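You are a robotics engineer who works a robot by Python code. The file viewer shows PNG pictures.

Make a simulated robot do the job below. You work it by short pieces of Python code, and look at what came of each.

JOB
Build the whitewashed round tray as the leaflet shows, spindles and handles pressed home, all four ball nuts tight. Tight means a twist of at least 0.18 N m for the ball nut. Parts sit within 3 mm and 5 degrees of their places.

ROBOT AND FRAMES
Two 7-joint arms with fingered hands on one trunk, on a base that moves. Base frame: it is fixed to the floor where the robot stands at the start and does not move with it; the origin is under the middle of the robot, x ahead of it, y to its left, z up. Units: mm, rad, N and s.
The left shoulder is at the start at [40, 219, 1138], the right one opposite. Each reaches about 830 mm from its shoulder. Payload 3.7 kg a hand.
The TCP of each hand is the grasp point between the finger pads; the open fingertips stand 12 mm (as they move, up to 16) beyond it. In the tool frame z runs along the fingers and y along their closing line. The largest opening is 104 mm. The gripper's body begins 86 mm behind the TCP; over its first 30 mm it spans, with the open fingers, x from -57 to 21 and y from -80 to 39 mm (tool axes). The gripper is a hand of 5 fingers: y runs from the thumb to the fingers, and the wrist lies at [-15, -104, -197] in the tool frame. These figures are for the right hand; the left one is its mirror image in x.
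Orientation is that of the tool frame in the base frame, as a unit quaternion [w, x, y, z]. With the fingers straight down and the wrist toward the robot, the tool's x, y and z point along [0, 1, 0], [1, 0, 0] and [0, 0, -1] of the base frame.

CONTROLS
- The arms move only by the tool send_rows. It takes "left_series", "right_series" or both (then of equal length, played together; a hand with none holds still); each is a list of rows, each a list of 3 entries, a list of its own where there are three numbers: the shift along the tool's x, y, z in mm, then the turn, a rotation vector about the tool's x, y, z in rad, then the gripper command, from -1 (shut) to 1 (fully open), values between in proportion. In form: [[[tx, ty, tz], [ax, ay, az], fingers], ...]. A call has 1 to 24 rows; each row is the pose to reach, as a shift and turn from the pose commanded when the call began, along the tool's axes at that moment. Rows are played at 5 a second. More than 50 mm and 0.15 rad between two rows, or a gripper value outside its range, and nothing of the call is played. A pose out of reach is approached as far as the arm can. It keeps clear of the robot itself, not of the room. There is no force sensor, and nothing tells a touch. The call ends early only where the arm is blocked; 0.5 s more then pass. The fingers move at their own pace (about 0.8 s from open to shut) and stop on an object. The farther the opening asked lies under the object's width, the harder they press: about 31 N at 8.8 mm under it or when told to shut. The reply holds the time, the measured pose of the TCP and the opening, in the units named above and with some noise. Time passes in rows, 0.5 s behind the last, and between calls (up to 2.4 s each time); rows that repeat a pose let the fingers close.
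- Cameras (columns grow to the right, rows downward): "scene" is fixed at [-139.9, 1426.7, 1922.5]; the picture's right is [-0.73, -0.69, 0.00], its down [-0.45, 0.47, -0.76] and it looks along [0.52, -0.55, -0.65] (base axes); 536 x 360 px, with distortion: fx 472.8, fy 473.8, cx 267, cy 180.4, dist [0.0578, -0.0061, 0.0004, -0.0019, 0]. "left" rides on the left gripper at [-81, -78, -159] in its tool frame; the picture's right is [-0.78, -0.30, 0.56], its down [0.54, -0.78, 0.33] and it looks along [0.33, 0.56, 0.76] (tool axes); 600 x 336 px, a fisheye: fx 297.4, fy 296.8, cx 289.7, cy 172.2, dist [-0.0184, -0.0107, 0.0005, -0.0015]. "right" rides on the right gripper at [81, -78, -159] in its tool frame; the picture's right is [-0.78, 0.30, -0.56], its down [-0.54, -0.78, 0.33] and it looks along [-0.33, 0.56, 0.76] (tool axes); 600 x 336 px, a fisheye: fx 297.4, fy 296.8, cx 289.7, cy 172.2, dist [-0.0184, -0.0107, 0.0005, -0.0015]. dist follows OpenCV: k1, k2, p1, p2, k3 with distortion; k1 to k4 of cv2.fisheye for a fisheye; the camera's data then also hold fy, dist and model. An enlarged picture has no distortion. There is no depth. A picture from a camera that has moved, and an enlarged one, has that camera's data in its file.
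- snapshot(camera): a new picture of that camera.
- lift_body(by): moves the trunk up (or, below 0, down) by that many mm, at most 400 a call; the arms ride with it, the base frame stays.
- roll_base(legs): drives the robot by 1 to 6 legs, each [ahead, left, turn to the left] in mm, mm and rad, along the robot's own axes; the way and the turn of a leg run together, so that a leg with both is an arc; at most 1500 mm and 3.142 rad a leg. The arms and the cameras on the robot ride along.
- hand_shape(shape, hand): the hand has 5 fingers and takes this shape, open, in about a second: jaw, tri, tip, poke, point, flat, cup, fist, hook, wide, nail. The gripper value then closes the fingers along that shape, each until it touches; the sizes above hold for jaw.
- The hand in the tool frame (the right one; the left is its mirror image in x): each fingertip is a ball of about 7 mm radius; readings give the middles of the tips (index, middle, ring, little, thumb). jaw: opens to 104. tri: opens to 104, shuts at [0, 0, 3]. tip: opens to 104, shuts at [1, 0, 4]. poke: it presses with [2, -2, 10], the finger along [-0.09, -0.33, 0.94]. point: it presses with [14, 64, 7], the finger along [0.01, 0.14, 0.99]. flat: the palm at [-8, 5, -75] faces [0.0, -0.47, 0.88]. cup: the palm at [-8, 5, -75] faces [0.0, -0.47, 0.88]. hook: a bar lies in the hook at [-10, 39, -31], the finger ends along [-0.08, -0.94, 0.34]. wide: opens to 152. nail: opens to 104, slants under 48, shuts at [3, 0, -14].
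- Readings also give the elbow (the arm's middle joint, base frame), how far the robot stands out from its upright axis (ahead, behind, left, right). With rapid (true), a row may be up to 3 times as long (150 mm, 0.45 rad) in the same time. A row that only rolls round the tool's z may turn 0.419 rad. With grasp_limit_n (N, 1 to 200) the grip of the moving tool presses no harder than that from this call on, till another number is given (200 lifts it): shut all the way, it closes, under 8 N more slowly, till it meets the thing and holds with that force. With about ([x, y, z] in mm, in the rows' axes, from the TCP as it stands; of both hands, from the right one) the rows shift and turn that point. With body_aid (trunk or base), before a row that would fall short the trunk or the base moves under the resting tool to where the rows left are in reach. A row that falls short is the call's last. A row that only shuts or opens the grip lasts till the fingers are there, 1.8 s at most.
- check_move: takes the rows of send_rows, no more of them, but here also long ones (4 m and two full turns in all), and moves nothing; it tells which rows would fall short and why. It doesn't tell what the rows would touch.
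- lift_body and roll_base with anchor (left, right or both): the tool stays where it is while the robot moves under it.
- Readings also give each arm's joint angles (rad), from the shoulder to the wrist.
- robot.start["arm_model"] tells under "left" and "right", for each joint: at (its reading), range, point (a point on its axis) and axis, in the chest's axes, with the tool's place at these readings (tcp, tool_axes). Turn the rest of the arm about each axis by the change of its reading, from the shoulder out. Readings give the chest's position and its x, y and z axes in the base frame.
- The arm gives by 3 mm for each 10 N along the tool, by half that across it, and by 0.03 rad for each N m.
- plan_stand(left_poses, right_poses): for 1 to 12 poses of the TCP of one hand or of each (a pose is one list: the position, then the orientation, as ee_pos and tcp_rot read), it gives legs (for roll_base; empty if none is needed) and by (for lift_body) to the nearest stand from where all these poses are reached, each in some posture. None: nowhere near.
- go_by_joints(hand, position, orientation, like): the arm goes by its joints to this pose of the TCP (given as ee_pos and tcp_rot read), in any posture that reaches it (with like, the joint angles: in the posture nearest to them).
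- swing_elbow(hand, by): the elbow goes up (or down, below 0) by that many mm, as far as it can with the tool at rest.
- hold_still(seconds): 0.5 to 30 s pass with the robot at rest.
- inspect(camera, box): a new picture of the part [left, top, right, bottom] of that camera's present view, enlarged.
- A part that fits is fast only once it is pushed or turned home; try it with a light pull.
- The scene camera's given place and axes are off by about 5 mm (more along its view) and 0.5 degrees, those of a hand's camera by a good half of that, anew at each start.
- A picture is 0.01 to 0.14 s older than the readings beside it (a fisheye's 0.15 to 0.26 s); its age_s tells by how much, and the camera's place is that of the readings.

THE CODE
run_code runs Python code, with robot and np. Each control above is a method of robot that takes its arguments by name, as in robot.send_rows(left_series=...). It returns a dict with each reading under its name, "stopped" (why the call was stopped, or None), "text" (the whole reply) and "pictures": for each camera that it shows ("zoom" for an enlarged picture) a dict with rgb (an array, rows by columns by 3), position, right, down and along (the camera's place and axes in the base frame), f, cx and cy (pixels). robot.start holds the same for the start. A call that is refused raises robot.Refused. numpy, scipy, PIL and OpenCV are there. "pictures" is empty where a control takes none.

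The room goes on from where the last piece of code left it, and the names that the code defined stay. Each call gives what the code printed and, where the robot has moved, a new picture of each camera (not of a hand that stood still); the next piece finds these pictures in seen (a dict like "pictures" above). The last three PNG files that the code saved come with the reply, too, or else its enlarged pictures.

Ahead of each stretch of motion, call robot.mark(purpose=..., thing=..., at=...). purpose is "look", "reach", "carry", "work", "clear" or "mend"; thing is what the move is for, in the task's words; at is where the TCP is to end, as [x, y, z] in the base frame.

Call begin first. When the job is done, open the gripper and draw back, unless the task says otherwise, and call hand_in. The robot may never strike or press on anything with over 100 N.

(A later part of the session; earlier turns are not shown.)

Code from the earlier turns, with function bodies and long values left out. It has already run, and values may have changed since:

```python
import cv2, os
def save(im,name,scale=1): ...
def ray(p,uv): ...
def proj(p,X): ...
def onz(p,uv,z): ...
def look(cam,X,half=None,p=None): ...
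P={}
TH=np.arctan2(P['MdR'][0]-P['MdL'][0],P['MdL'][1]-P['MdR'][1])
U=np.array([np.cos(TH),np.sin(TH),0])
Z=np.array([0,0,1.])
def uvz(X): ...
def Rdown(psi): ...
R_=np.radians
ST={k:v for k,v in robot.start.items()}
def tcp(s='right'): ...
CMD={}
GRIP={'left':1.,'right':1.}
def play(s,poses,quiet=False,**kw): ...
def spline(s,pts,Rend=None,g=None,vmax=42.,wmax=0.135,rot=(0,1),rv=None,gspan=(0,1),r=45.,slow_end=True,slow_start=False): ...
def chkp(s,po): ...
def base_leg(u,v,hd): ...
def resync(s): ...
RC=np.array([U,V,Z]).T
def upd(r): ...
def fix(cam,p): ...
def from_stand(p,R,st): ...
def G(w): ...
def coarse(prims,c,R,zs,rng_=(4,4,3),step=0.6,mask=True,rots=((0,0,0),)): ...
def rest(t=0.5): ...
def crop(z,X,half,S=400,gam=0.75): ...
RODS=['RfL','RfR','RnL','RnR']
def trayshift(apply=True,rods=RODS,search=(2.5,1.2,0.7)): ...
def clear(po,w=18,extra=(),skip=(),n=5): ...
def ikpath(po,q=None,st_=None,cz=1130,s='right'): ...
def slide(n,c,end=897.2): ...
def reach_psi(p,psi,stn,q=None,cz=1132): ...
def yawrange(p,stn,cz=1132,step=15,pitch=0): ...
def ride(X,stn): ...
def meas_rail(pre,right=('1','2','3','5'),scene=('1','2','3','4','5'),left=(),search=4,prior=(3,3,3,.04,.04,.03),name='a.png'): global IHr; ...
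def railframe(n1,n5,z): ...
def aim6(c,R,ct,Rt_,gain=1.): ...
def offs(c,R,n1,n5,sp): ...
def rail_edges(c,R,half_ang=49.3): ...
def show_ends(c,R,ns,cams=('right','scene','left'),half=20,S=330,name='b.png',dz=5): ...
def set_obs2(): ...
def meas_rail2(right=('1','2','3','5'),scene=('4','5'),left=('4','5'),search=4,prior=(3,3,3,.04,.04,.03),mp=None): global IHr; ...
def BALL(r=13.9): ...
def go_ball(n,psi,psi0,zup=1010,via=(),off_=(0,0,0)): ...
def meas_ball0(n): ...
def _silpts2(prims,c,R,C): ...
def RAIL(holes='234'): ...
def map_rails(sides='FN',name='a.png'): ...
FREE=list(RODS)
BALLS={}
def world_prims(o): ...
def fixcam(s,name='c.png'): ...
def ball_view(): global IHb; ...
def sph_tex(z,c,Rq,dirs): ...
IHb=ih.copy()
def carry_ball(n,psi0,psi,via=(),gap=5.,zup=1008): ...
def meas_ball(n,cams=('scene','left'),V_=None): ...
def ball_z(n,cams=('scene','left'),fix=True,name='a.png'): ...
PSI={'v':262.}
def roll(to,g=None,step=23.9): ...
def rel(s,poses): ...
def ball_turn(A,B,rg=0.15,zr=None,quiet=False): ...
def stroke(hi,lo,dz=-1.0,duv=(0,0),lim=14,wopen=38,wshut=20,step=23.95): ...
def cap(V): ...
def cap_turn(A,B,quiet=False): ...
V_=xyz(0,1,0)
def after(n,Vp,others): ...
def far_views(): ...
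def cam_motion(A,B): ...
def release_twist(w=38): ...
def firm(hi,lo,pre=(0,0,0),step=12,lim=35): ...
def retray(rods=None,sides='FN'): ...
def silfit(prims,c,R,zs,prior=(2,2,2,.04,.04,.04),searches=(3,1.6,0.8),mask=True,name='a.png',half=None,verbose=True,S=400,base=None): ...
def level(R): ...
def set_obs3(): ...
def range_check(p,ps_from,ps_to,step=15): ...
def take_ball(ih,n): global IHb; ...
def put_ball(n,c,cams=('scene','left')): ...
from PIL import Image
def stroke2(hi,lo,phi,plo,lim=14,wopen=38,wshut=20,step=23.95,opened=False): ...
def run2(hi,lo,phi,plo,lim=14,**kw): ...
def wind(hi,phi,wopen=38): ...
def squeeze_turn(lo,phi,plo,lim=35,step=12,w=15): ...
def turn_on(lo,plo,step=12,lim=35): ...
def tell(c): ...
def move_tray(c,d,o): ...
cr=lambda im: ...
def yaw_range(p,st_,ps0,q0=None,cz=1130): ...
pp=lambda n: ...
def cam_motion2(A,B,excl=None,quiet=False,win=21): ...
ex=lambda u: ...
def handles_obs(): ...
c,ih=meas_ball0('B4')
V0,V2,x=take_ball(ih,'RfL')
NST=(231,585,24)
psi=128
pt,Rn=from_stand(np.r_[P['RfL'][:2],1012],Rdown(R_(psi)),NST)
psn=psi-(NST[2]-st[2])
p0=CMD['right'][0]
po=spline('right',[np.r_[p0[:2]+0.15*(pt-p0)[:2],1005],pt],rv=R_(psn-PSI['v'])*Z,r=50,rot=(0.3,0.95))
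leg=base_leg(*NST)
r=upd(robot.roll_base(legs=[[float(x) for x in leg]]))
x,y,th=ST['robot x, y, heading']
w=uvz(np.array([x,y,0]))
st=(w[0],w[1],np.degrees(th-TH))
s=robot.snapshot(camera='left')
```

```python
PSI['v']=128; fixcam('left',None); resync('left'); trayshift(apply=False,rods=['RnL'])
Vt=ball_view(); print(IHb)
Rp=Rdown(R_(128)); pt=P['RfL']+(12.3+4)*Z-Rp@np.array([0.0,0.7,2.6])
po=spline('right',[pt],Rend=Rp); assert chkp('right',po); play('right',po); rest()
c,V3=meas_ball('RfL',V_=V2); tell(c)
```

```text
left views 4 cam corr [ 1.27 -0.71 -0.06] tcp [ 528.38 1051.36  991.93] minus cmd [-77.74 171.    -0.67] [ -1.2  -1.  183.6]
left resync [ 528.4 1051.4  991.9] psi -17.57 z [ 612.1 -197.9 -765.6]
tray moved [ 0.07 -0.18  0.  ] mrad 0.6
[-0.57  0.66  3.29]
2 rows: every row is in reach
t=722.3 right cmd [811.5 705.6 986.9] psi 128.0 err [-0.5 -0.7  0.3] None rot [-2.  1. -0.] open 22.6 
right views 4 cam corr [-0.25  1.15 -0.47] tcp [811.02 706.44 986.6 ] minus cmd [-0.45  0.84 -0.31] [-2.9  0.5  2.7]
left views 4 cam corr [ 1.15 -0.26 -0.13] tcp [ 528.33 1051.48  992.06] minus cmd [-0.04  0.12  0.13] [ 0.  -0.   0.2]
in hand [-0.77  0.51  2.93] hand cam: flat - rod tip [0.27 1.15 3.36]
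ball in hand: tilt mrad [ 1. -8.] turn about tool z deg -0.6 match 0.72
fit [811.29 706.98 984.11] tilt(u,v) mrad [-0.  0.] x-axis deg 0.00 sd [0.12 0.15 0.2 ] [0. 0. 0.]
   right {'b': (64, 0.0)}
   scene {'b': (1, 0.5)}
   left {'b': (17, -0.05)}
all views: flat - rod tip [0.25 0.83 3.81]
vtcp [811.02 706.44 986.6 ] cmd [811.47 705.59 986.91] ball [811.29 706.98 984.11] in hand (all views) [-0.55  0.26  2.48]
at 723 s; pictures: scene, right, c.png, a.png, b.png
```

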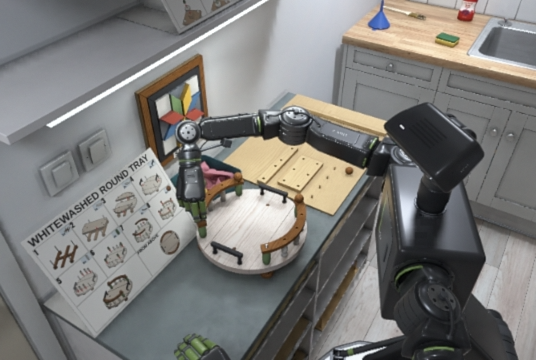

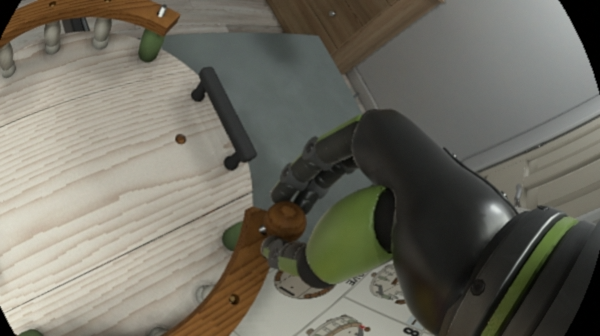

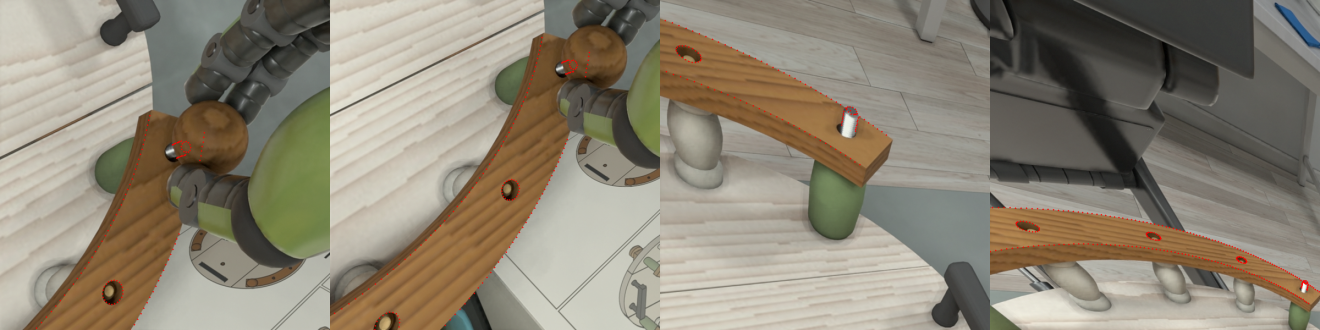

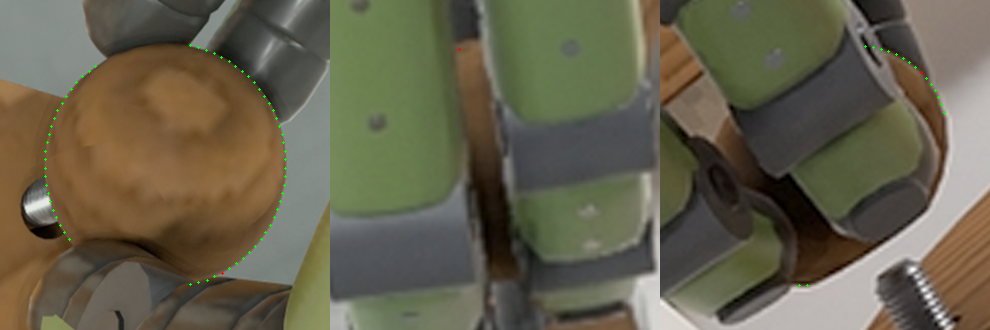

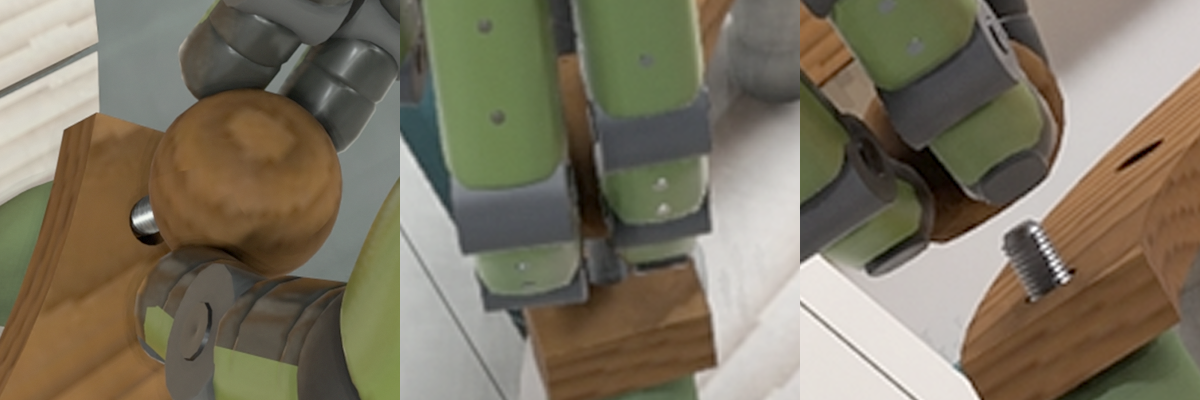

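```python
def put_ball(n,c,cams=('scene','left'),extra=0.8):
    d=P[n]+12.3*Z-c; p0,R0=CMD['right']; g=GRIP['right']; lat=np.r_[d[:2]*0.9,0]; ih0=IHb.copy()
    play('right',[(p0+lat+k*Z,R0,g) for k in(-1.5,d[2]+0.3,d[2]-1.5,d[2]-3.2)]); rest()
    c,Va=ball_z(n,cams); dz=c[2]-12.3-P[n][2]
    assert dz<-1.8 and abs(IHb[2]-ih0[2])<1.6
    D=dz+6.6+extra; lat=np.r_[(P[n]-c)[:2]*0.5,0]; p0=CMD['right'][0]
    play('right',[(p0+lat-D*f*Z,R0,g) for f in(0.45,0.8,1.0)]); rest()
    c,Vb=ball_z(n,cams); return c,Vb
c,V4=put_ball('RfL',c); tell(c)
range_check(CMD['right'][0],135,-90,15) if False else None
print(robot.check_move(right_series=rel('right',[(CMD['right'][0],Rdown(R_(x)),0.) for x in list(range(128,-95,-12))]))['text'][:300])
```

```text
t=724.1 right cmd [811.2 704.8 979.9] psi 128.0 err [-0.2  0.7  1.1] None rot [-0.  2. -0.] open 20.7 
right views 3 cam corr [-0.49  0.42 -0.29] tcp [811.   705.76 980.13] minus cmd [-0.25  0.92  0.23] [-1.5  0.5  3.1]
left views 4 cam corr [ 1.01  0.08 -0.08] tcp [ 528.18 1051.74  992.11] minus cmd [-0.19  0.37  0.18] [-0.3 -0.1  0.1]
flat - rod tip [ 0.48 -0.15 -3.14] in hand [-0.75  0.1   3.39] [[8.3, 17.2, 4.8], [-9.5, 18.3, 3.7], [-0.5, -20.9, 3.7]]
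t=725.7 right cmd [811.  704.9 975.6] psi 128.0 err [-0.7  0.1 -0.3] None rot [-2.  1. -0.] open 22.3 
right views 3 cam corr [-0.44  0.31 -0.21] tcp [810.27 705.71 976.2 ] minus cmd [-0.73  0.79  0.57] [-1.3 -1.   3.1]
left views 4 cam corr [ 1.2  -0.22 -0.04] tcp [ 528.24 1051.53  992.14] minus cmd [-0.14  0.16  0.22] [0.1 0.  0. ]
flat - rod tip [-0.82  0.38 -6.8 ] in hand [-0.67  0.94  3.15] [[9.0, 17.6, 5.1], [-9.5, 18.3, 3.7], [0.5, -18.2, 3.1]]
vtcp [810.27 705.71 976.2 ] cmd [811.01 704.92 975.63] ball [810.22 706.52 973.51] in hand (all views) [-0.47  0.68  2.69]
every row is in reach
right fingertips at the last pose, as now bent (base frame): [[660.0, 843.0, 971.0], [643.0, 837.0, 972.0], [622.0, 858.0, 1037.0], [611.0, 855.0, 1042.0], [644.0, 876.0, 973.0]]
at 726 s; pictures: scene, right, a.png
```

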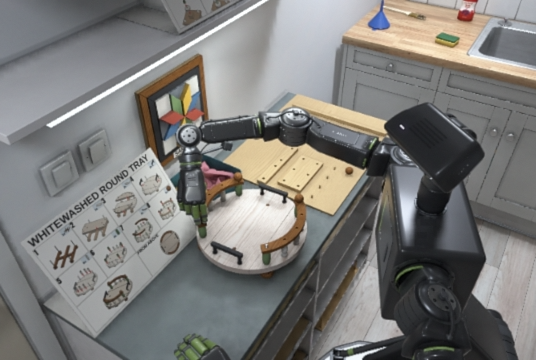

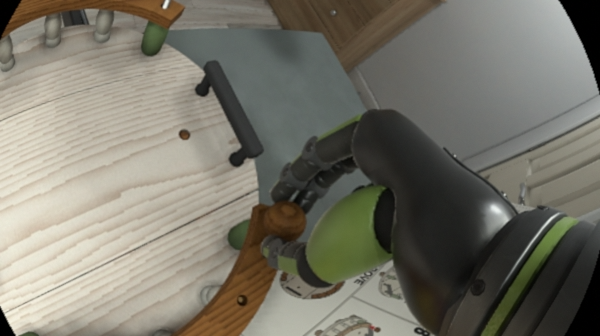

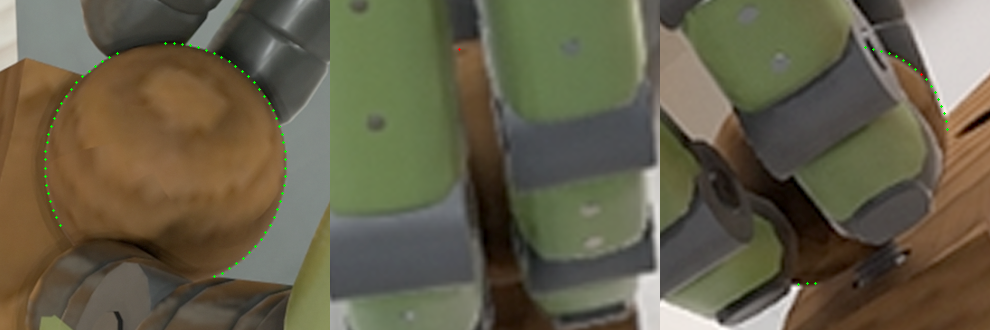

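```python
zz=fix('scene',robot.start['pictures']['scene'])
br=onz(zz,np.array([200.5,231.]),842); bl=onz(zz,np.array([97,337.]),842)
def onu(z,uv,u):
    o,d=ray(z,uv); return o+d*(u-o@U)/(d@U)
tr=onu(zz,np.array([159,148.]),1040); tl=onu(zz,np.array([21,243.]),1040)
print([uvz(x).round() for x in(br,bl,tr,tl)])
LP=np.array([br+(bl-br)*a+(tr-br)*b for a in np.linspace(0,1,30) for b in np.linspace(0,1,30)])
for ps in range(30,-100,-20):
    R=Rdown(R_(ps)); p=CMD['right'][0]
    print(ps,[int(np.linalg.norm(LP-(p+R@np.array(q)),axis=1).min()) for q in[(81,-78,-159),(-15,-104,-197),(21,-80,-90),(-57,-80,-90),(21,39,-90),(0,-35,0),(0,35,0)]])
```

```text
[array([864., 659., 842.]), array([ 863., 1084.,  842.]), array([1040.,  602., 1057.]), array([1040., 1077., 1083.])]
30 [309, 314, 244, 215, 164, 149, 102]
10 [296, 327, 246, 236, 155, 152, 99]
-10 [274, 331, 240, 251, 150, 152, 99]
-30 [247, 325, 228, 258, 148, 149, 102]
-50 [216, 310, 209, 256, 150, 143, 108]
-70 [187, 288, 188, 245, 157, 134, 116]
-90 [163, 261, 166, 226, 166, 125, 125]
at 726 s; pictures: none, as the robot has not moved
```

```python
robot.mark(purpose='work',thing='ball nut',at=[float(x) for x in CMD['right'][0]])
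GRIP['right']=G(20)
turn_on(-85,(811.2,705.4,974.7),step=23.9,lim=14)
c,V5=after('RfL',V4,['RnL']); tell(c); print(np.round(ST['right_joint angles'],2),ST["right joints allow a turn about the tool's z of"])
```

```text
t=728.9 right cmd [811.2 705.4 974.7] psi -85.0 err [ 0.2 -0.3  0. ] None rot [-0. -4.  2.] open 21.1 
tray moved [ 0.04 -0.2   0.  ] mrad 0.8
right views 4 cam corr [-0.71  1.65  0.84] tcp [810.12 708.   975.76] minus cmd [-1.08  2.6   1.06] [-1.2 -1.6  2.9]
left views 4 cam corr [ 1.12  0.03 -0.19] tcp [ 528.43 1051.68  991.98] minus cmd [0.06 0.32 0.06] [ 0.5 -0.1  0.2]
flat - rod tip [-0.91  0.65 -6.76] in hand [0.35 0.43 1.32] [[9.0, 17.6, 5.1], [-9.0, 17.9, 4.6], [2.0, -19.0, 3.1]]
ball turned clockwise by 30.0 deg (mod 360), match 0.58
yaw minus cmd mrad 2.9
vtcp [810.12 708.   975.76] cmd [811.2 705.4 974.7] ball [810.13 706.79 973.55] in hand (all views) [-0.1   1.2   2.21]
[ 1.79 -0.05 -2.02  0.66  1.69 -2.    2.48] [0.175, -4.014]
at 729 s; pictures: scene, right, a.png
```

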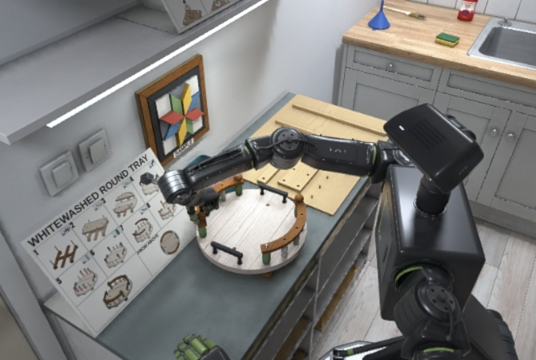

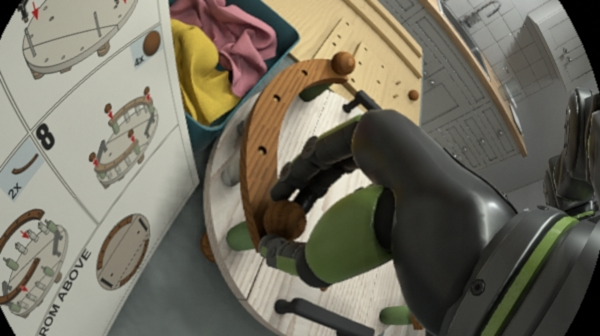

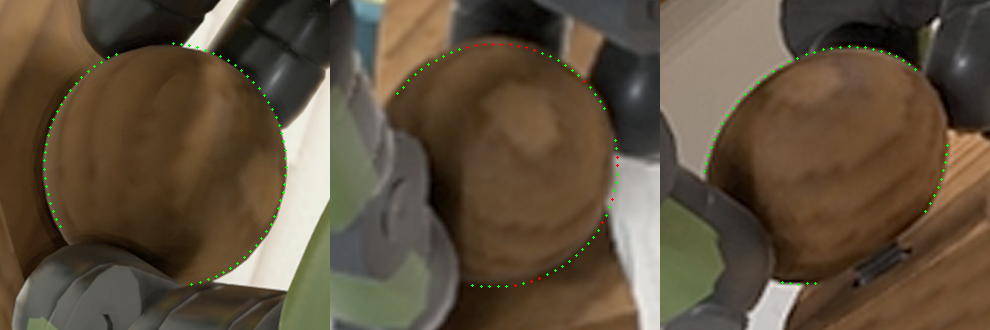

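```python
z=look('left',c-10*Z,half=22); im=z['rgb'].copy()
def draw(im,z,Xs,col):
    for X in Xs:
        u=proj(z,X); cv2.circle(im,(int(round(u[0])),int(round(u[1]))),1,col,-1)
ang=np.linspace(0,2*np.pi,40)
ring=lambda o,r:[o+r*(np.cos(a)*U+np.sin(a)*V_) for a in ang]
im2=im.copy(); draw(im2,z,ring(c-12.3*Z,6.37),(255,0,0)); draw(im2,z,ring(np.r_[P['RfL'][:2],957.65],3.7),(0,255,0)); draw(im2,z,ring(np.r_[P['RfL'][:2],960],3.0),(0,255,255))
g=(np.clip(im/255.,0,1)**0.55*255).astype(np.uint8)
save(np.hstack([g,im2]),'a.png')
br=lambda im:(np.clip(im/255.,0,1)**0.7*255).astype(np.uint8)
save(np.hstack([br(crop(v[1],v[0],20,300)) for v in(V0,V2,V4,V5)]),'d.png')
```

```text
at 729 s; pictures: a.png, d.png
```

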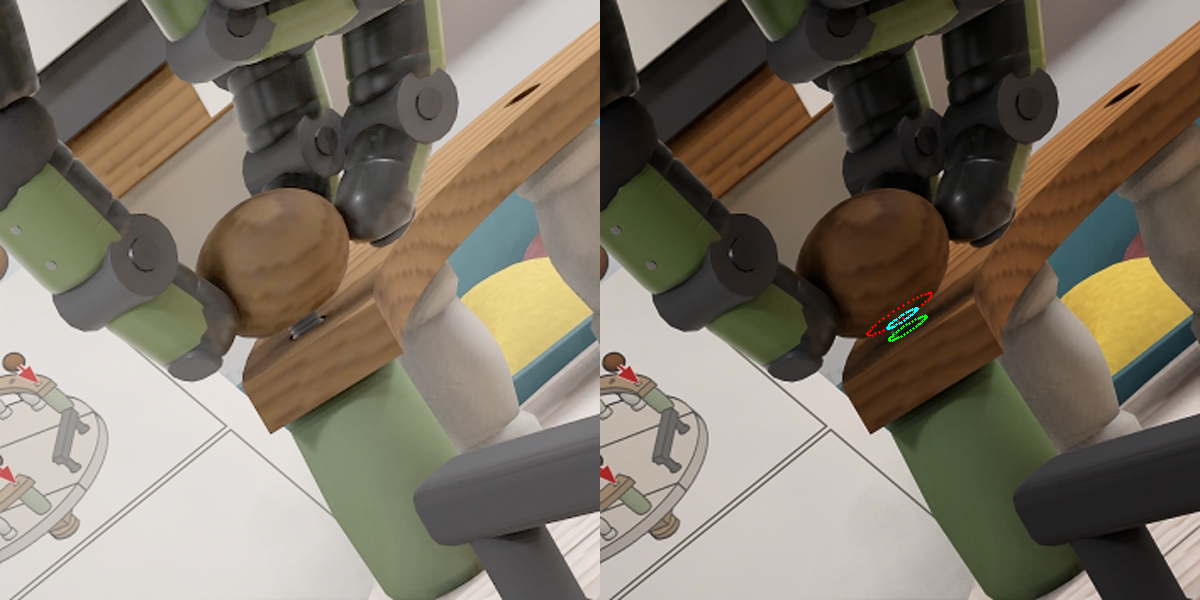

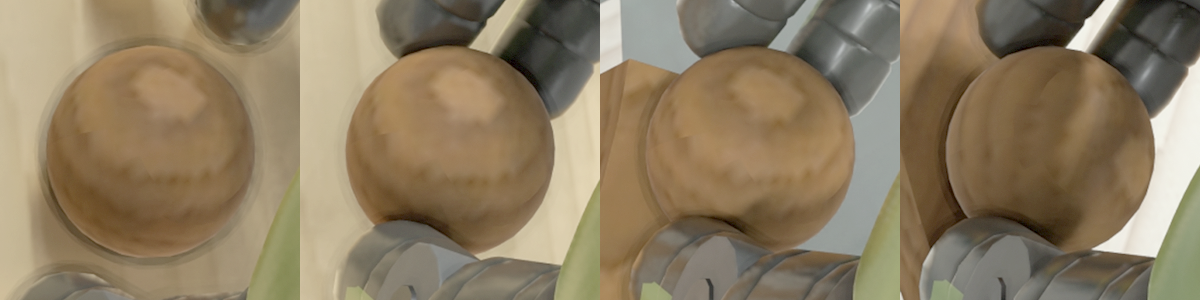

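```python
run2(130,-85,(811.3,705.7,976.0),(811.0,704.5,975.1),lim=16,wshut=18.5)
c,V6=after('RfL',V5,['RnL']); tell(c)
```

```text
t=736.0 right cmd [811.  704.5 975.1] psi -85.0 err [-0.6  1.  -0.2] None rot [-2. -8.  2.] open 22.4 
tray moved [ 0.31 -0.26  0.  ] mrad -0.0
right views 4 cam corr [-1.59  1.86  1.44] tcp [810.1  707.48 977.  ] minus cmd [-0.9   2.98  1.9 ] [-3.2 -7.8  7. ]
left views 4 cam corr [ 0.3  -0.18 -0.15] tcp [ 527.4  1051.78  991.91] minus cmd [-0.98  0.41 -0.01] [-0.2 -0.2  1.4]
flat - rod tip [-0.68  0.62 -7.36] in hand [ 0.63 -0.05  3.01] [[9.1, 17.6, 3.2], [-10.1, 15.6, 2.9], [-1.2, -19.2, 2.5]]
ball turned clockwise by 354.8 deg (mod 360), match 0.70
yaw minus cmd mrad 7.0
vtcp [810.1  707.48 977.  ] cmd [811.  704.5 975.1] ball [810.36 706.76 972.94] in hand (all views) [0.16 0.72 4.06]
at 736 s; pictures: scene, a.png
```

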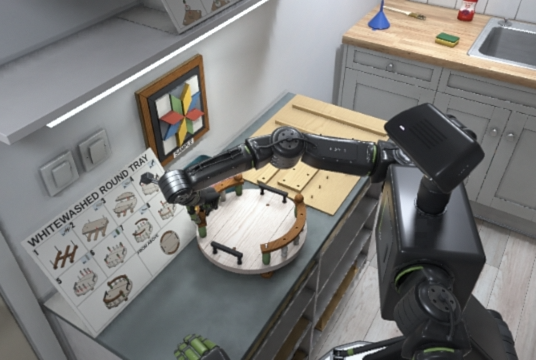

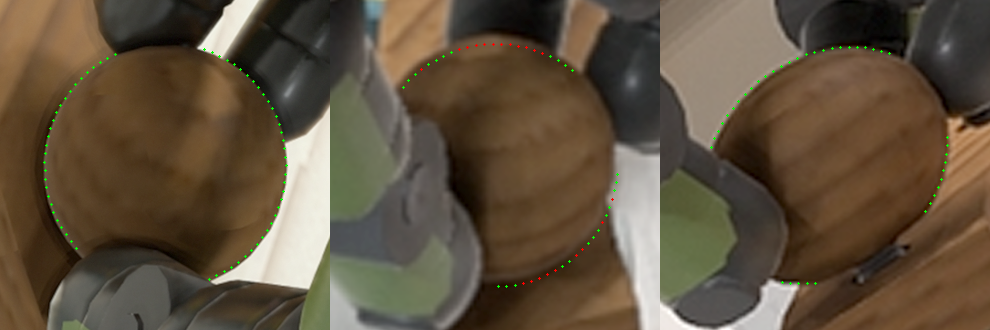

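```python
VS=[V5,V6]; cz=c[2]
for k in range(5):
    run2(130,-85,(811.3,705.7,cz+2.3),(811.1,704.1,cz+1.0),lim=16,wshut=18.5)
    c,Vn=ball_z('RfL'); VS.append(Vn); tell(c); d=cz-c[2]; print('down %.2f'%d)
    if not 0.3<d<0.9 and k<4: break
    cz=cz-0.597
trayshift(apply=False,rods=['RnL'])
save(np.hstack([br(crop(v[1],v[0],20,190)) for v in VS]),'d.png')
```

```text
t=743.4 right cmd [811.1 704.1 973.9] psi -85.0 err [-0.5  0.   1. ] None rot [-2. -2. -6.] open 21.4 
right views 4 cam corr [-1.4   2.77  1.32] tcp [809.35 707.14 976.5 ] minus cmd [-1.75  3.04  2.56] [-1.   0.4 -2.4]
left views 4 cam corr [ 0.24 -0.25 -0.17] tcp [ 527.33 1051.68  992.03] minus cmd [-1.05  0.31  0.1 ] [ 0.1 -0.3  1.7]
flat - rod tip [-0.77  0.69 -7.84] in hand [ 1.53 -0.65  2.65] [[8.2, 15.2, 3.8], [-8.5, 15.7, 3.1], [0.2, -18.9, 2.8]]
vtcp [809.35 707.14 976.5 ] cmd [811.1  704.1  973.94] ball [810.27 706.83 972.46] in hand (all views) [0.9  0.38 4.04]
down 0.48
t=750.8 right cmd [811.1 704.1 973.3] psi -85.0 err [0.3 1.  1.6] None rot [ 0. -0. -4.] open 21.6 
right views 4 cam corr [-2.06  2.07  1.19] tcp [809.99 707.55 975.86] minus cmd [-1.11  3.45  2.51] [ 2.1 -0.4  0.4]
left views 4 cam corr [ 0.23 -0.28 -0.11] tcp [ 527.4  1051.67  991.93] minus cmd [-0.98  0.31  0.01] [-0.  -0.   1.7]
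flat - rod tip [-0.71  0.69 -8.43] in hand [ 1.   -0.42  2.42] [[8.9, 16.1, 3.8], [-8.5, 15.7, 3.1], [1.9, -18.8, 2.7]]
vtcp [809.99 707.55 975.86] cmd [811.1  704.1  973.34] ball [810.32 706.83 971.87] in hand (all views) [0.27 0.75 3.98]
down 0.47
t=758.0 right cmd [811.1 704.1 972.7] psi -85.0 err [0.4 1.8 0.5] None rot [-2. -4.  6.] open 21.5 
right views 4 cam corr [-1.85  1.16  1.14] tcp [810.02 707.8  974.79] minus cmd [-1.08  3.7   2.04] [-1.2 -3.8 10.3]
left views 4 cam corr [ 0.13 -0.35 -0.19] tcp [ 527.05 1051.64  992.03] minus cmd [-1.32  0.27  0.1 ] [ 0.4 -0.4  2. ]
flat - rod tip [-0.74  0.7  -9.07] in hand [ 0.96 -0.14  1.98] [[9.3, 16.8, 3.2], [-9.8, 16.6, 3.1], [-1.3, -18.7, 3.2]]
vtcp [810.02 707.8  974.79] cmd [811.1  704.1  972.75] ball [810.3  706.84 971.23] in hand (all views) [0.18 0.98 3.56]
down 0.51
t=765.2 right cmd [811.1 704.1 972.1] psi -85.0 err [0.4 0.5 2.2] None rot [-2.  2. -8.] open 20.3 
right views 4 cam corr [-1.63  1.52  0.89] tcp [809.66 706.67 974.86] minus cmd [-1.44  2.57  2.71] [-1.1  2.2 -2. ]
left views 4 cam corr [ 0.19 -0.36 -0.28] tcp [ 527.29 1051.6   991.88] minus cmd [-1.09  0.24 -0.04] [ 0.4 -0.1  2.1]
flat - rod tip [-0.58  0.5  -9.8 ] in hand [ 1.41 -0.89  3.04] [[9.2, 15.5, 3.6], [-8.3, 15.8, 4.3], [0.2, -20.5, 2.9]]
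vtcp [809.66 706.67 974.86] cmd [811.1  704.1  972.15] ball [810.45 706.64 970.5 ] in hand (all views) [0.8  0.09 4.35]
down 0.65
t=772.4 right cmd [811.1 704.1 971.6] psi -85.0 err [1.1 1.8 0.1] None rot [  0.  -0. -10.] open 20.3 
right views 4 cam corr [-1.56  1.87  1.37] tcp [810.53 707.33 973.13] minus cmd [-0.57  3.23  1.57] [ 0.8  2.3 -4.6]
left views 4 cam corr [ 0.02 -0.19 -0.09] tcp [ 527.47 1051.61  991.99] minus cmd [-0.91  0.25  0.06] [ 1.  -0.1  1.7]
flat - rod tip [-0.56  1.11 -9.7 ] in hand [ 0.56 -0.81  1.27] [[9.5, 15.2, 4.0], [-9.2, 15.5, 3.0], [0.9, -20.7, 3.7]]
vtcp [810.53 707.33 973.13] cmd [811.1  704.1  971.55] ball [810.48 707.26 970.6 ] in hand (all views) [-0.05  0.07  2.52]
down -0.05
tray moved [ 0.33 -0.28  0.  ] mrad -0.0
at 773 s; pictures: scene, right, a.png, d.png
```

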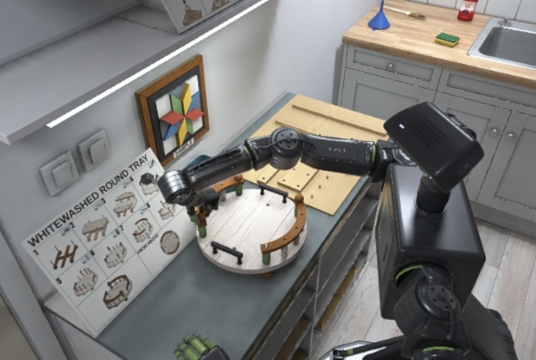

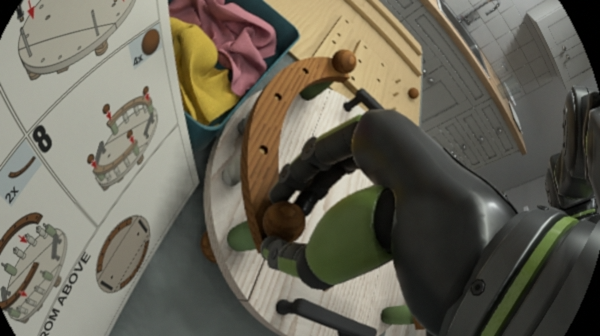

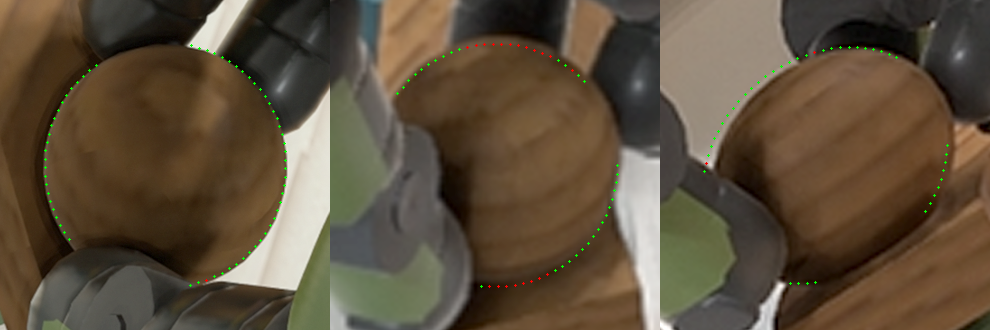

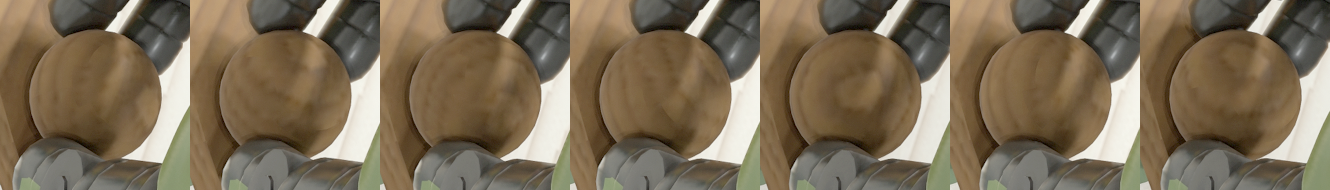

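```python
def cap_turn_m(A,B,others):
    cs=[cap(v) for v in others]; m=sum(a for a,o in cs)/np.maximum(1,sum(o*1.0 for a,o in cs)); (a,oa),(b,ob)=cap(A),cap(B); a=(a-m)*oa; b=(b-m)*ob; sc=[]
    for k in range(180):
        b2,o2=np.roll(b,k,1),np.roll(ob,k,1); mm=oa&o2; sc.append((a[mm]*b2[mm]).sum()/np.sqrt((a[mm]**2).sum()*(b2[mm]**2).sum()+1e-12))
    sc=np.array(sc); return sc.argmax()*2,sc.max().round(2)
print([cap_turn_m(VS[i],VS[i+1],VS) for i in range(len(VS)-1)],cap_turn_m(VS[1],VS[6],VS))
x,V7=release_twist()
def ball_fit(n,z0,cams=('scene','left'),name='a.png'):
    fixcam('right',None); fixcam('left',None); V=ball_view(); c=np.r_[P[n][:2],z0]; zs=[V[1]]+[z for z in(look(k,c) for k in cams) if z is not None]
    c,_=coarse(BALL(13.85),c,RC,zs,rng_=(1.5,1.5,1.2),step=0.3,mask=True)
    c2,_=silfit(BALL(13.85),c,RC,zs,prior=(1,1,1,1e-4,1e-4,1e-4),mask=True,name=name,searches=(0.8,0.6),verbose=0,S=330)
    print('flat - rod tip',uvz(c2-12.3*Z-P[n]).round(2),'in hand',IHb.round(2),np.array(ST['right_fingertips'])[[0,1,4]].tolist()); return c2,V
c,V7=ball_fit('RfL',970.0); tell(c)
```

```text
[(np.int64(156), np.float64(0.27)), (np.int64(216), np.float64(0.34)), (np.int64(210), np.float64(0.31)), (np.int64(212), np.float64(0.37)), (np.int64(212), np.float64(0.43)), (np.int64(208), np.float64(0.3))] (np.int64(332), np.float64(0.56))
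hand moved mm [-1.01 -0.42 -1.03] mrad [1.55 3.95 9.78] sd [0.02 0.01 0.02 0.07 0.12 0.04] n 574 -> twist about -0.33 N m
ball turned clockwise by 1.0 deg (mod 360), match 0.87
readings [-1.06 -1.62 -0.5 ] [0.3 4.  8.2] ball in open hand [ 1.28 -1.27  0.59]
right views 4 cam corr [-1.79  2.66  1.33] tcp [809.97 706.75 972.45] minus cmd [-1.13  2.65  0.89] [2.  5.7 4.6]
left views 4 cam corr [ 0.16 -0.19 -0.04] tcp [ 527.36 1051.47  992.33] minus cmd [-1.02  0.1   0.4 ] [ 0.8 -0.   1.8]
flat - rod tip [ -0.91   0.63 -10.56] in hand [ 1.17 -1.12  0.9 ] [[7.6, 25.6, 4.8], [-8.0, 26.7, 4.0], [0.5, -26.8, 3.0]]
vtcp [809.97 706.75 972.45] cmd [811.1  704.1  971.55] ball [810.13 706.77 969.74] in hand (all views) [ 0.18 -0.01  2.71]
at 775 s; pictures: scene, right, a.png
```

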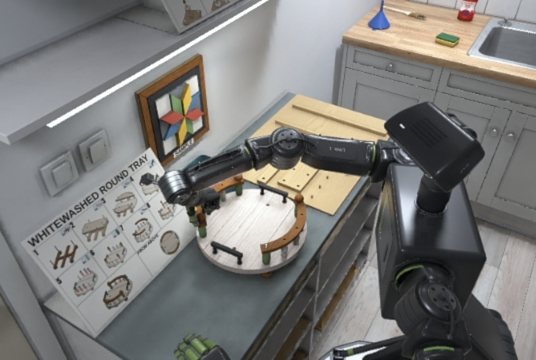

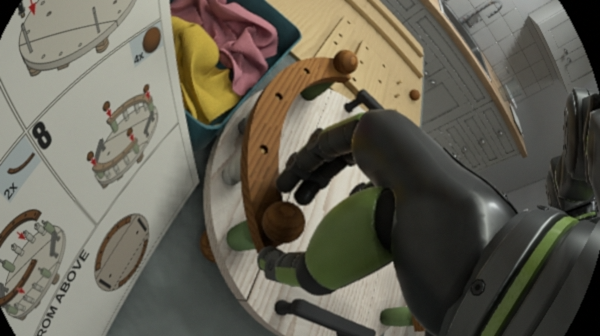

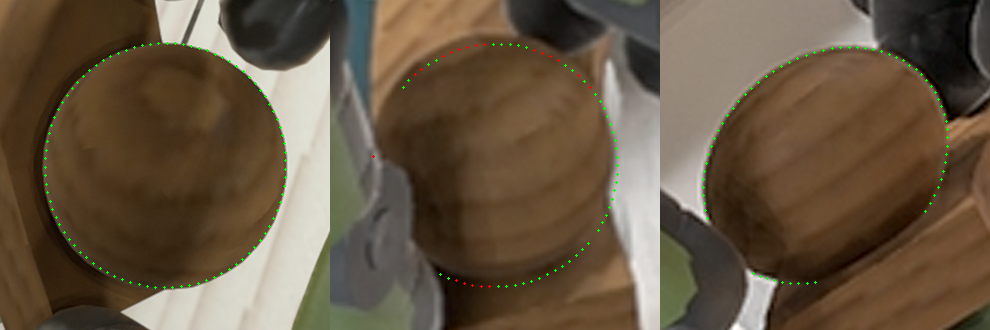

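```python
F0=far_views()
for k in range(6):
    r=rest(0.5); F1=far_views(); print(r['clock'],end=' '); cam_motion(F0,F1)
```

```text
775.2 hand moved mm [ 0.12 -0.14  0.1 ] mrad [ 0.09 -0.02 -0.28] sd [0.01 0.01 0.01 0.03 0.06 0.02] n 627 -> twist about 0.01 N m
775.7 hand moved mm [ 0.13 -0.17  0.11] mrad [ 0.13 -0.03 -0.33] sd [0.01 0.01 0.01 0.04 0.07 0.02] n 581 -> twist about 0.01 N m
776.2 hand moved mm [ 0.08 -0.14  0.1 ] mrad [ 0.1  -0.06 -0.24] sd [0.01 0.01 0.01 0.04 0.06 0.02] n 604 -> twist about 0.01 N m
776.8 hand moved mm [ 0.06 -0.11  0.1 ] mrad [ 0.1  -0.03 -0.19] sd [0.01 0.01 0.01 0.04 0.06 0.02] n 615 -> twist about 0.01 N m
777.3 hand moved mm [ 0.06 -0.1   0.09] mrad [ 0.12  0.01 -0.19] sd [0.01 0.01 0.01 0.04 0.07 0.02] n 570 -> twist about 0.01 N m
777.8 hand moved mm [ 0.07 -0.11  0.09] mrad [ 0.11 -0.02 -0.18] sd [0.01 0.01 0.01 0.04 0.06 0.02] n 615 -> twist about 0.01 N m
at 778 s; pictures: scene, 3690_zoom.png, 3691_zoom.png, 3692_zoom.png
```

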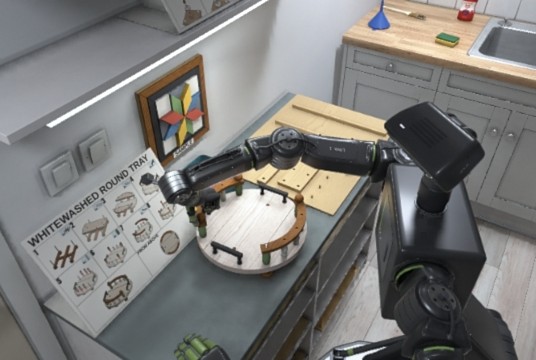

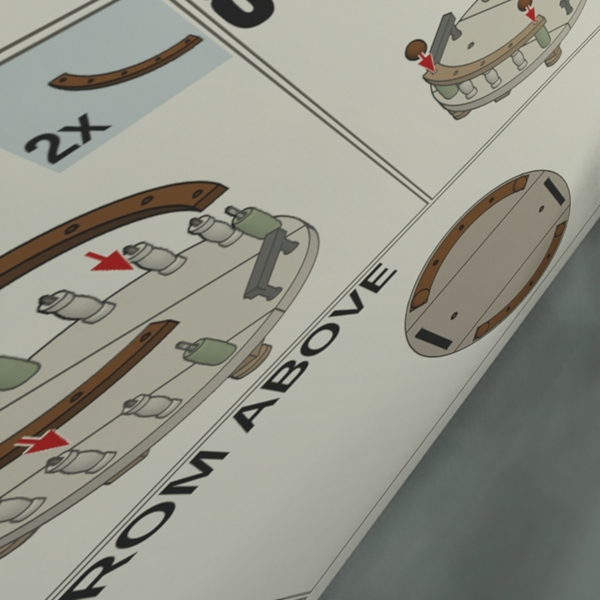

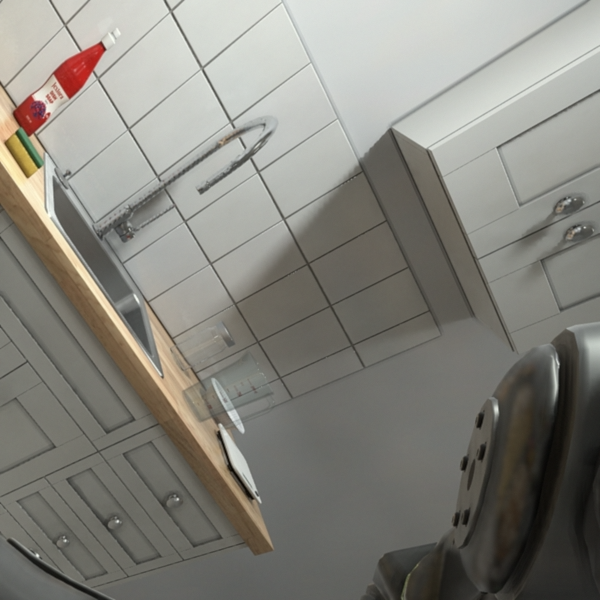

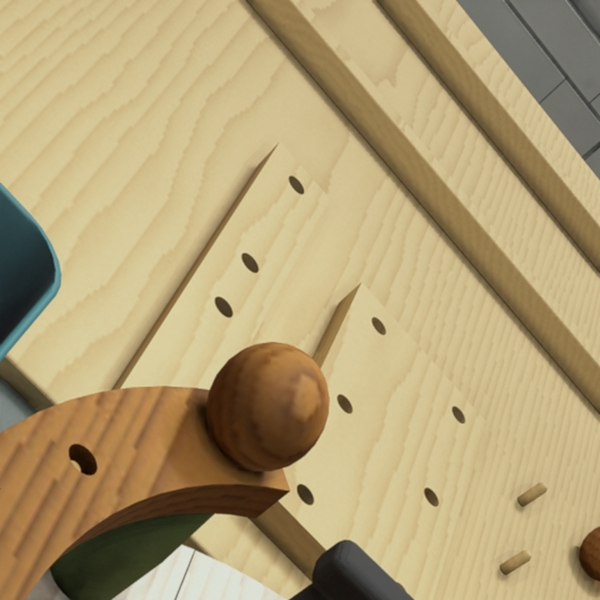

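```python
def firm2(hi,lo,phi,plo,w=14,step=15,lim=35):
    """from the open hand: wind back, squeeze, turn, open at once"""
    po=stroke2(hi,lo,phi,plo,wshut=w,step=step,opened=True) if hi!=PSI['v'] else None
    po.append((po[-1][0],po[-1][1],G(38)))
    k=[i for i,q in enumerate(po) if q[2]==G(w)][0]
    if len(po)>24: play('right',po[:k],quiet=True); play('right',po[k:],grasp_limit_n=lim)
    else: play('right',po,grasp_limit_n=lim)
    PSI['v']=lo; rest()
firm2(130,-70,(811.35,705.9,971.9),(811.1,704.5,970.9),w=15,step=16.7)
trayshift(apply=False,rods=['RnL']); c,V8=ball_fit('RfL',969.5); tell(c); cap_turn(V7,V8); print(cap_turn_m(V7,V8,VS+[V7,V8]))
save(np.hstack([br(crop(v[1],v[0],20,300)) for v in(V7,V8)]),'d.png')
```

```text
t=784.7 right cmd [811.1 704.5 970.9] psi -70.0 err [-1.  -0.9 -0.5] None rot [-4.  2.  4.] open 38.0 
tray moved [ 0.42 -0.29  0.  ] mrad -0.4
right views 4 cam corr [-1.53  2.21  0.55] tcp [809.48 706.21 970.94] minus cmd [-1.62  1.71  0.04] [-4.4  1.1  7.9]
left views 4 cam corr [ 0.24 -0.67 -0.27] tcp [ 527.34 1051.06  992.11] minus cmd [-1.04 -0.3   0.19] [ 0.4 -0.2  2.2]
flat - rod tip [ -0.69   0.58 -11.09] in hand [ 1.56 -0.81  0.66] [[9.1, 26.7, 3.2], [-9.2, 26.3, 3.9], [0.5, -26.8, 3.0]]
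vtcp [809.48 706.21 970.94] cmd [811.1 704.5 970.9] ball [810.34 706.72 969.22] in hand (all views) [ 0.99 -0.19  1.72]
ball turned clockwise by 189.9 deg (mod 360), match 0.32
(np.int64(324), np.float64(0.35))
at 785 s; pictures: scene, right, a.png, d.png
```

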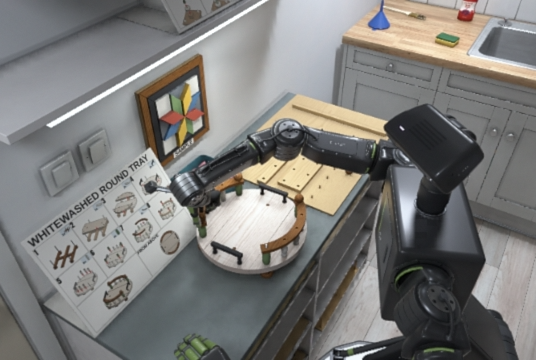

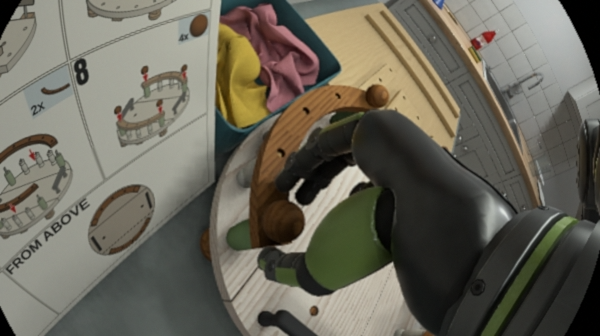

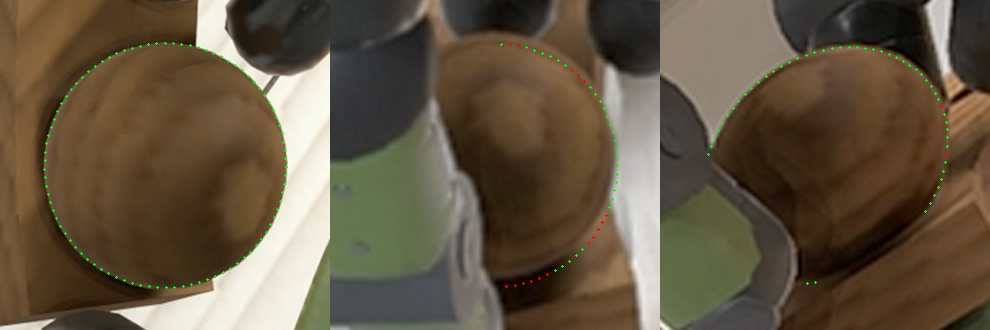

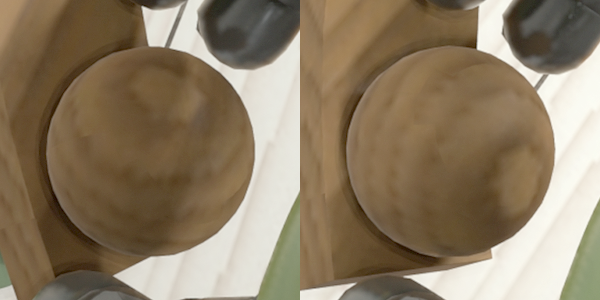

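```python
firm2(10,-70,(811.7,705.3,971.2),(811.6,705.0,971.1),w=13,step=11.5)
trayshift(apply=False,rods=['RnL']); c,V9=ball_fit('RfL',969.2); tell(c); cap_turn(V8,V9)
save(np.hstack([br(crop(v[1],v[0],20,300)) for v in(V8,V9)]),'d.png')
```

```text
t=789.7 right cmd [811.6 705.  971.1] psi -70.0 err [ 0.1 -1.   0.1] None rot [ 2. -2.  2.] open 39.0 
tray moved [ 1.46 -0.57  0.  ] mrad -3.4
right views 4 cam corr [-2.44  0.85 -1.13] tcp [809.17 705.53 969.88] minus cmd [-2.43  0.53 -1.22] [1.  0.3 5.7]
left views 4 cam corr [-3.68  1.59  0.43] tcp [ 523.3  1054.01  992.55] minus cmd [-5.08  2.64  0.62] [-0.   1.2  6.4]
flat - rod tip [  1.66  -1.45 -10.68] in hand [2.52 2.51 1.13] [[9.1, 26.7, 3.2], [-9.2, 26.3, 3.9], [0.5, -26.8, 3.0]]
vtcp [809.17 705.53 969.88] cmd [811.6 705.  971.1] ball [812.7  704.69 969.63] in hand (all views) [3.03 2.01 0.25]
ball turned clockwise by 51.8 deg (mod 360), match 0.59
at 790 s; pictures: scene, a.png, d.png
```

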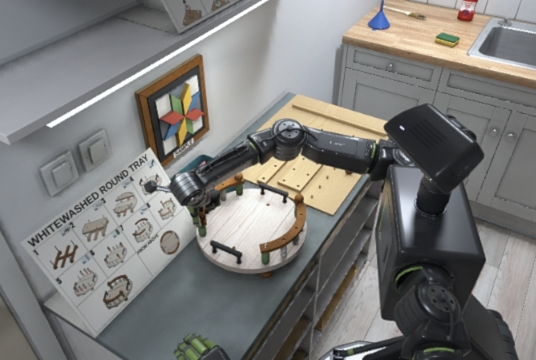

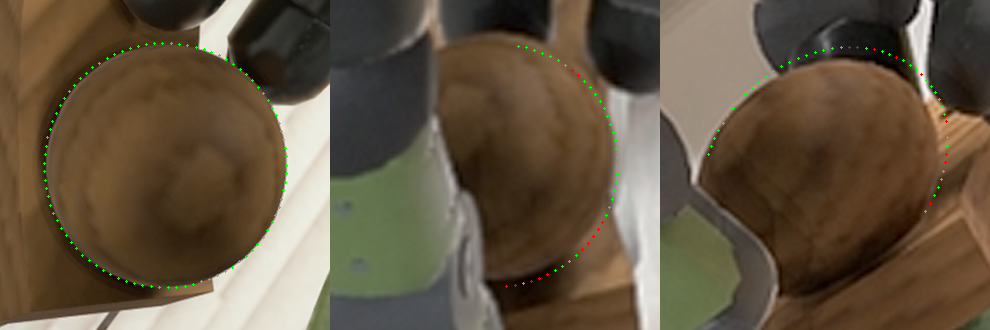

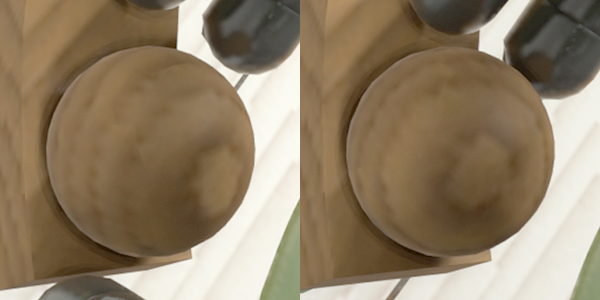

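```python
def remap(n):
    """tray from the scene camera, with the ball on rod n counted in"""
    if n in FREE: FREE.remove(n); BALLS[n]=np.r_[P[n][:2],969.2]
    retray(); retray(); set_obs3(); handles_obs()
remap('RfL'); print({k:uvz(P[k]).round(1) for k in RODS})
c,V9=ball_fit('RfL',969.2); tell(c); cap_turn(V8,V9); fixcam('right')
```

```text
tray moved [ 1.21 -1.34  0.  ] mrad -13.4
tray moved [-0. -0.  0.] mrad -0.0
{'RfL': array([813.7, 703.5, 968. ]), 'RfR': array([822.2, 502.3, 967.9]), 'RnL': array([605.5, 694.7, 968. ]), 'RnR': array([614. , 493.5, 968. ])}
right views 4 cam corr [-0.91  0.75 -0.23] tcp [810.44 705.41 970.88] minus cmd [-1.16  0.41 -0.22] [-0.   0.1  2.8]
left views 4 cam corr [ 0.31  0.04 -0.04] tcp [ 527.54 1051.54  992.33] minus cmd [-0.84  0.17  0.41] [ 0.7 -0.1  1. ]
flat - rod tip [ -0.19   0.12 -10.99] in hand [2.67 2.22 0.64] [[9.1, 26.7, 3.2], [-9.2, 26.3, 3.9], [0.5, -26.8, 3.0]]
vtcp [810.44 705.41 970.88] cmd [811.6 705.  971.1] ball [813.47 703.59 969.31] in hand (all views) [2.22 2.76 1.56]
ball turned clockwise by 52.0 deg (mod 360), match 0.59
right views 4 cam corr [-0.92  0.74 -0.24] tcp [810.44 705.4  970.87] minus cmd [-1.16  0.4  -0.23] [-0.  -0.   2.7]
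at 790 s; pictures: a.png, c.png
```

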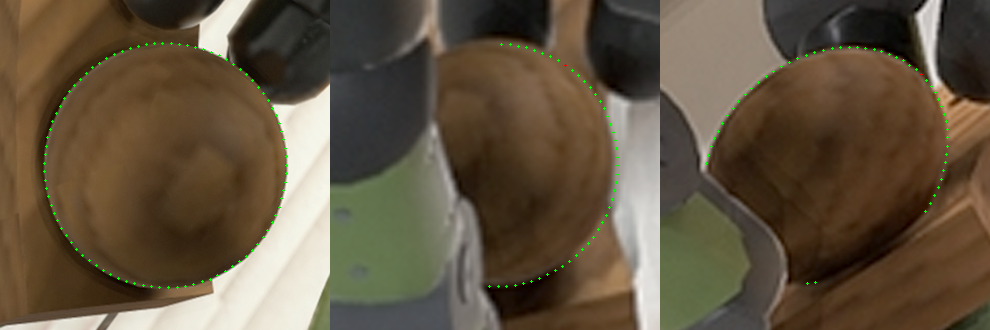

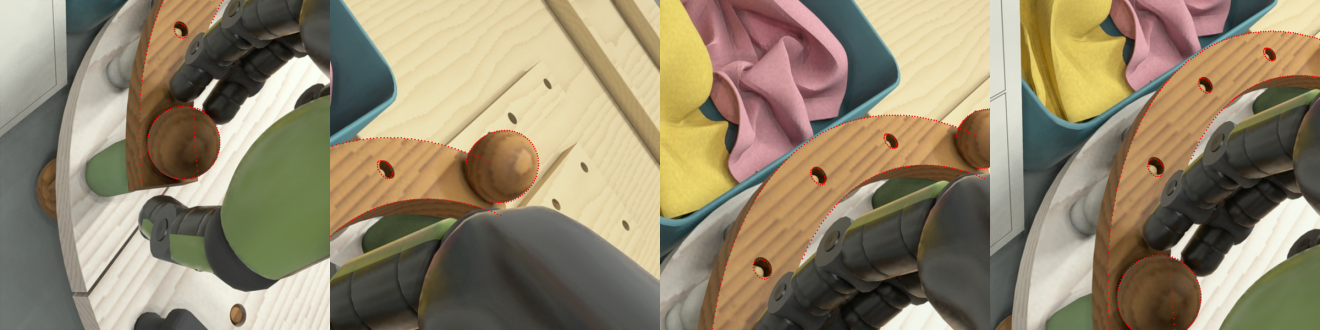

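```python
firm2(-26,-70,(814.8,703.6,971.3),(814.7,703.6,971.3),w=13,step=11)
remap('RfL'); c,V10=ball_fit('RfL',969.2); tell(c); cap_turn(V9,V10)
save(np.hstack([br(crop(v[1],v[0],20,300)) for v in(V8,V9,V10)]),'d.png')
```

```text
t=793.6 right cmd [814.7 703.6 971.3] psi -70.0 err [-0.1 -1.1 -0.8] None rot [-0.  4.  2.] open 38.5 
tray moved [ 0.54 -0.84  0.  ] mrad -7.5
tray moved [-0.01 -0.    0.  ] mrad 0.2
right views 4 cam corr [-1.57  1.07 -0.13] tcp [813.61 704.04 970.86] minus cmd [-1.09  0.44 -0.44] [-1.2  4.7  5.2]
left views 4 cam corr [ 0.18  0.1  -0.05] tcp [ 527.4  1051.62  992.33] minus cmd [-0.97  0.26  0.4 ] [ 0.6 -0.1  1.1]
flat - rod tip [ -0.05   0.08 -11.  ] in hand [0.59 2.26 1.45] [[9.1, 26.7, 3.2], [-9.2, 26.3, 3.9], [-0.1, -26.5, 2.3]]
vtcp [813.61 704.04 970.86] cmd [814.7 703.6 971.3] ball [814.91 701.97 969.31] in hand (all views) [0.52 2.39 1.55]
ball turned clockwise by 0.8 deg (mod 360), match 0.84
at 794 s; pictures: scene, right, a.png, d.png
```

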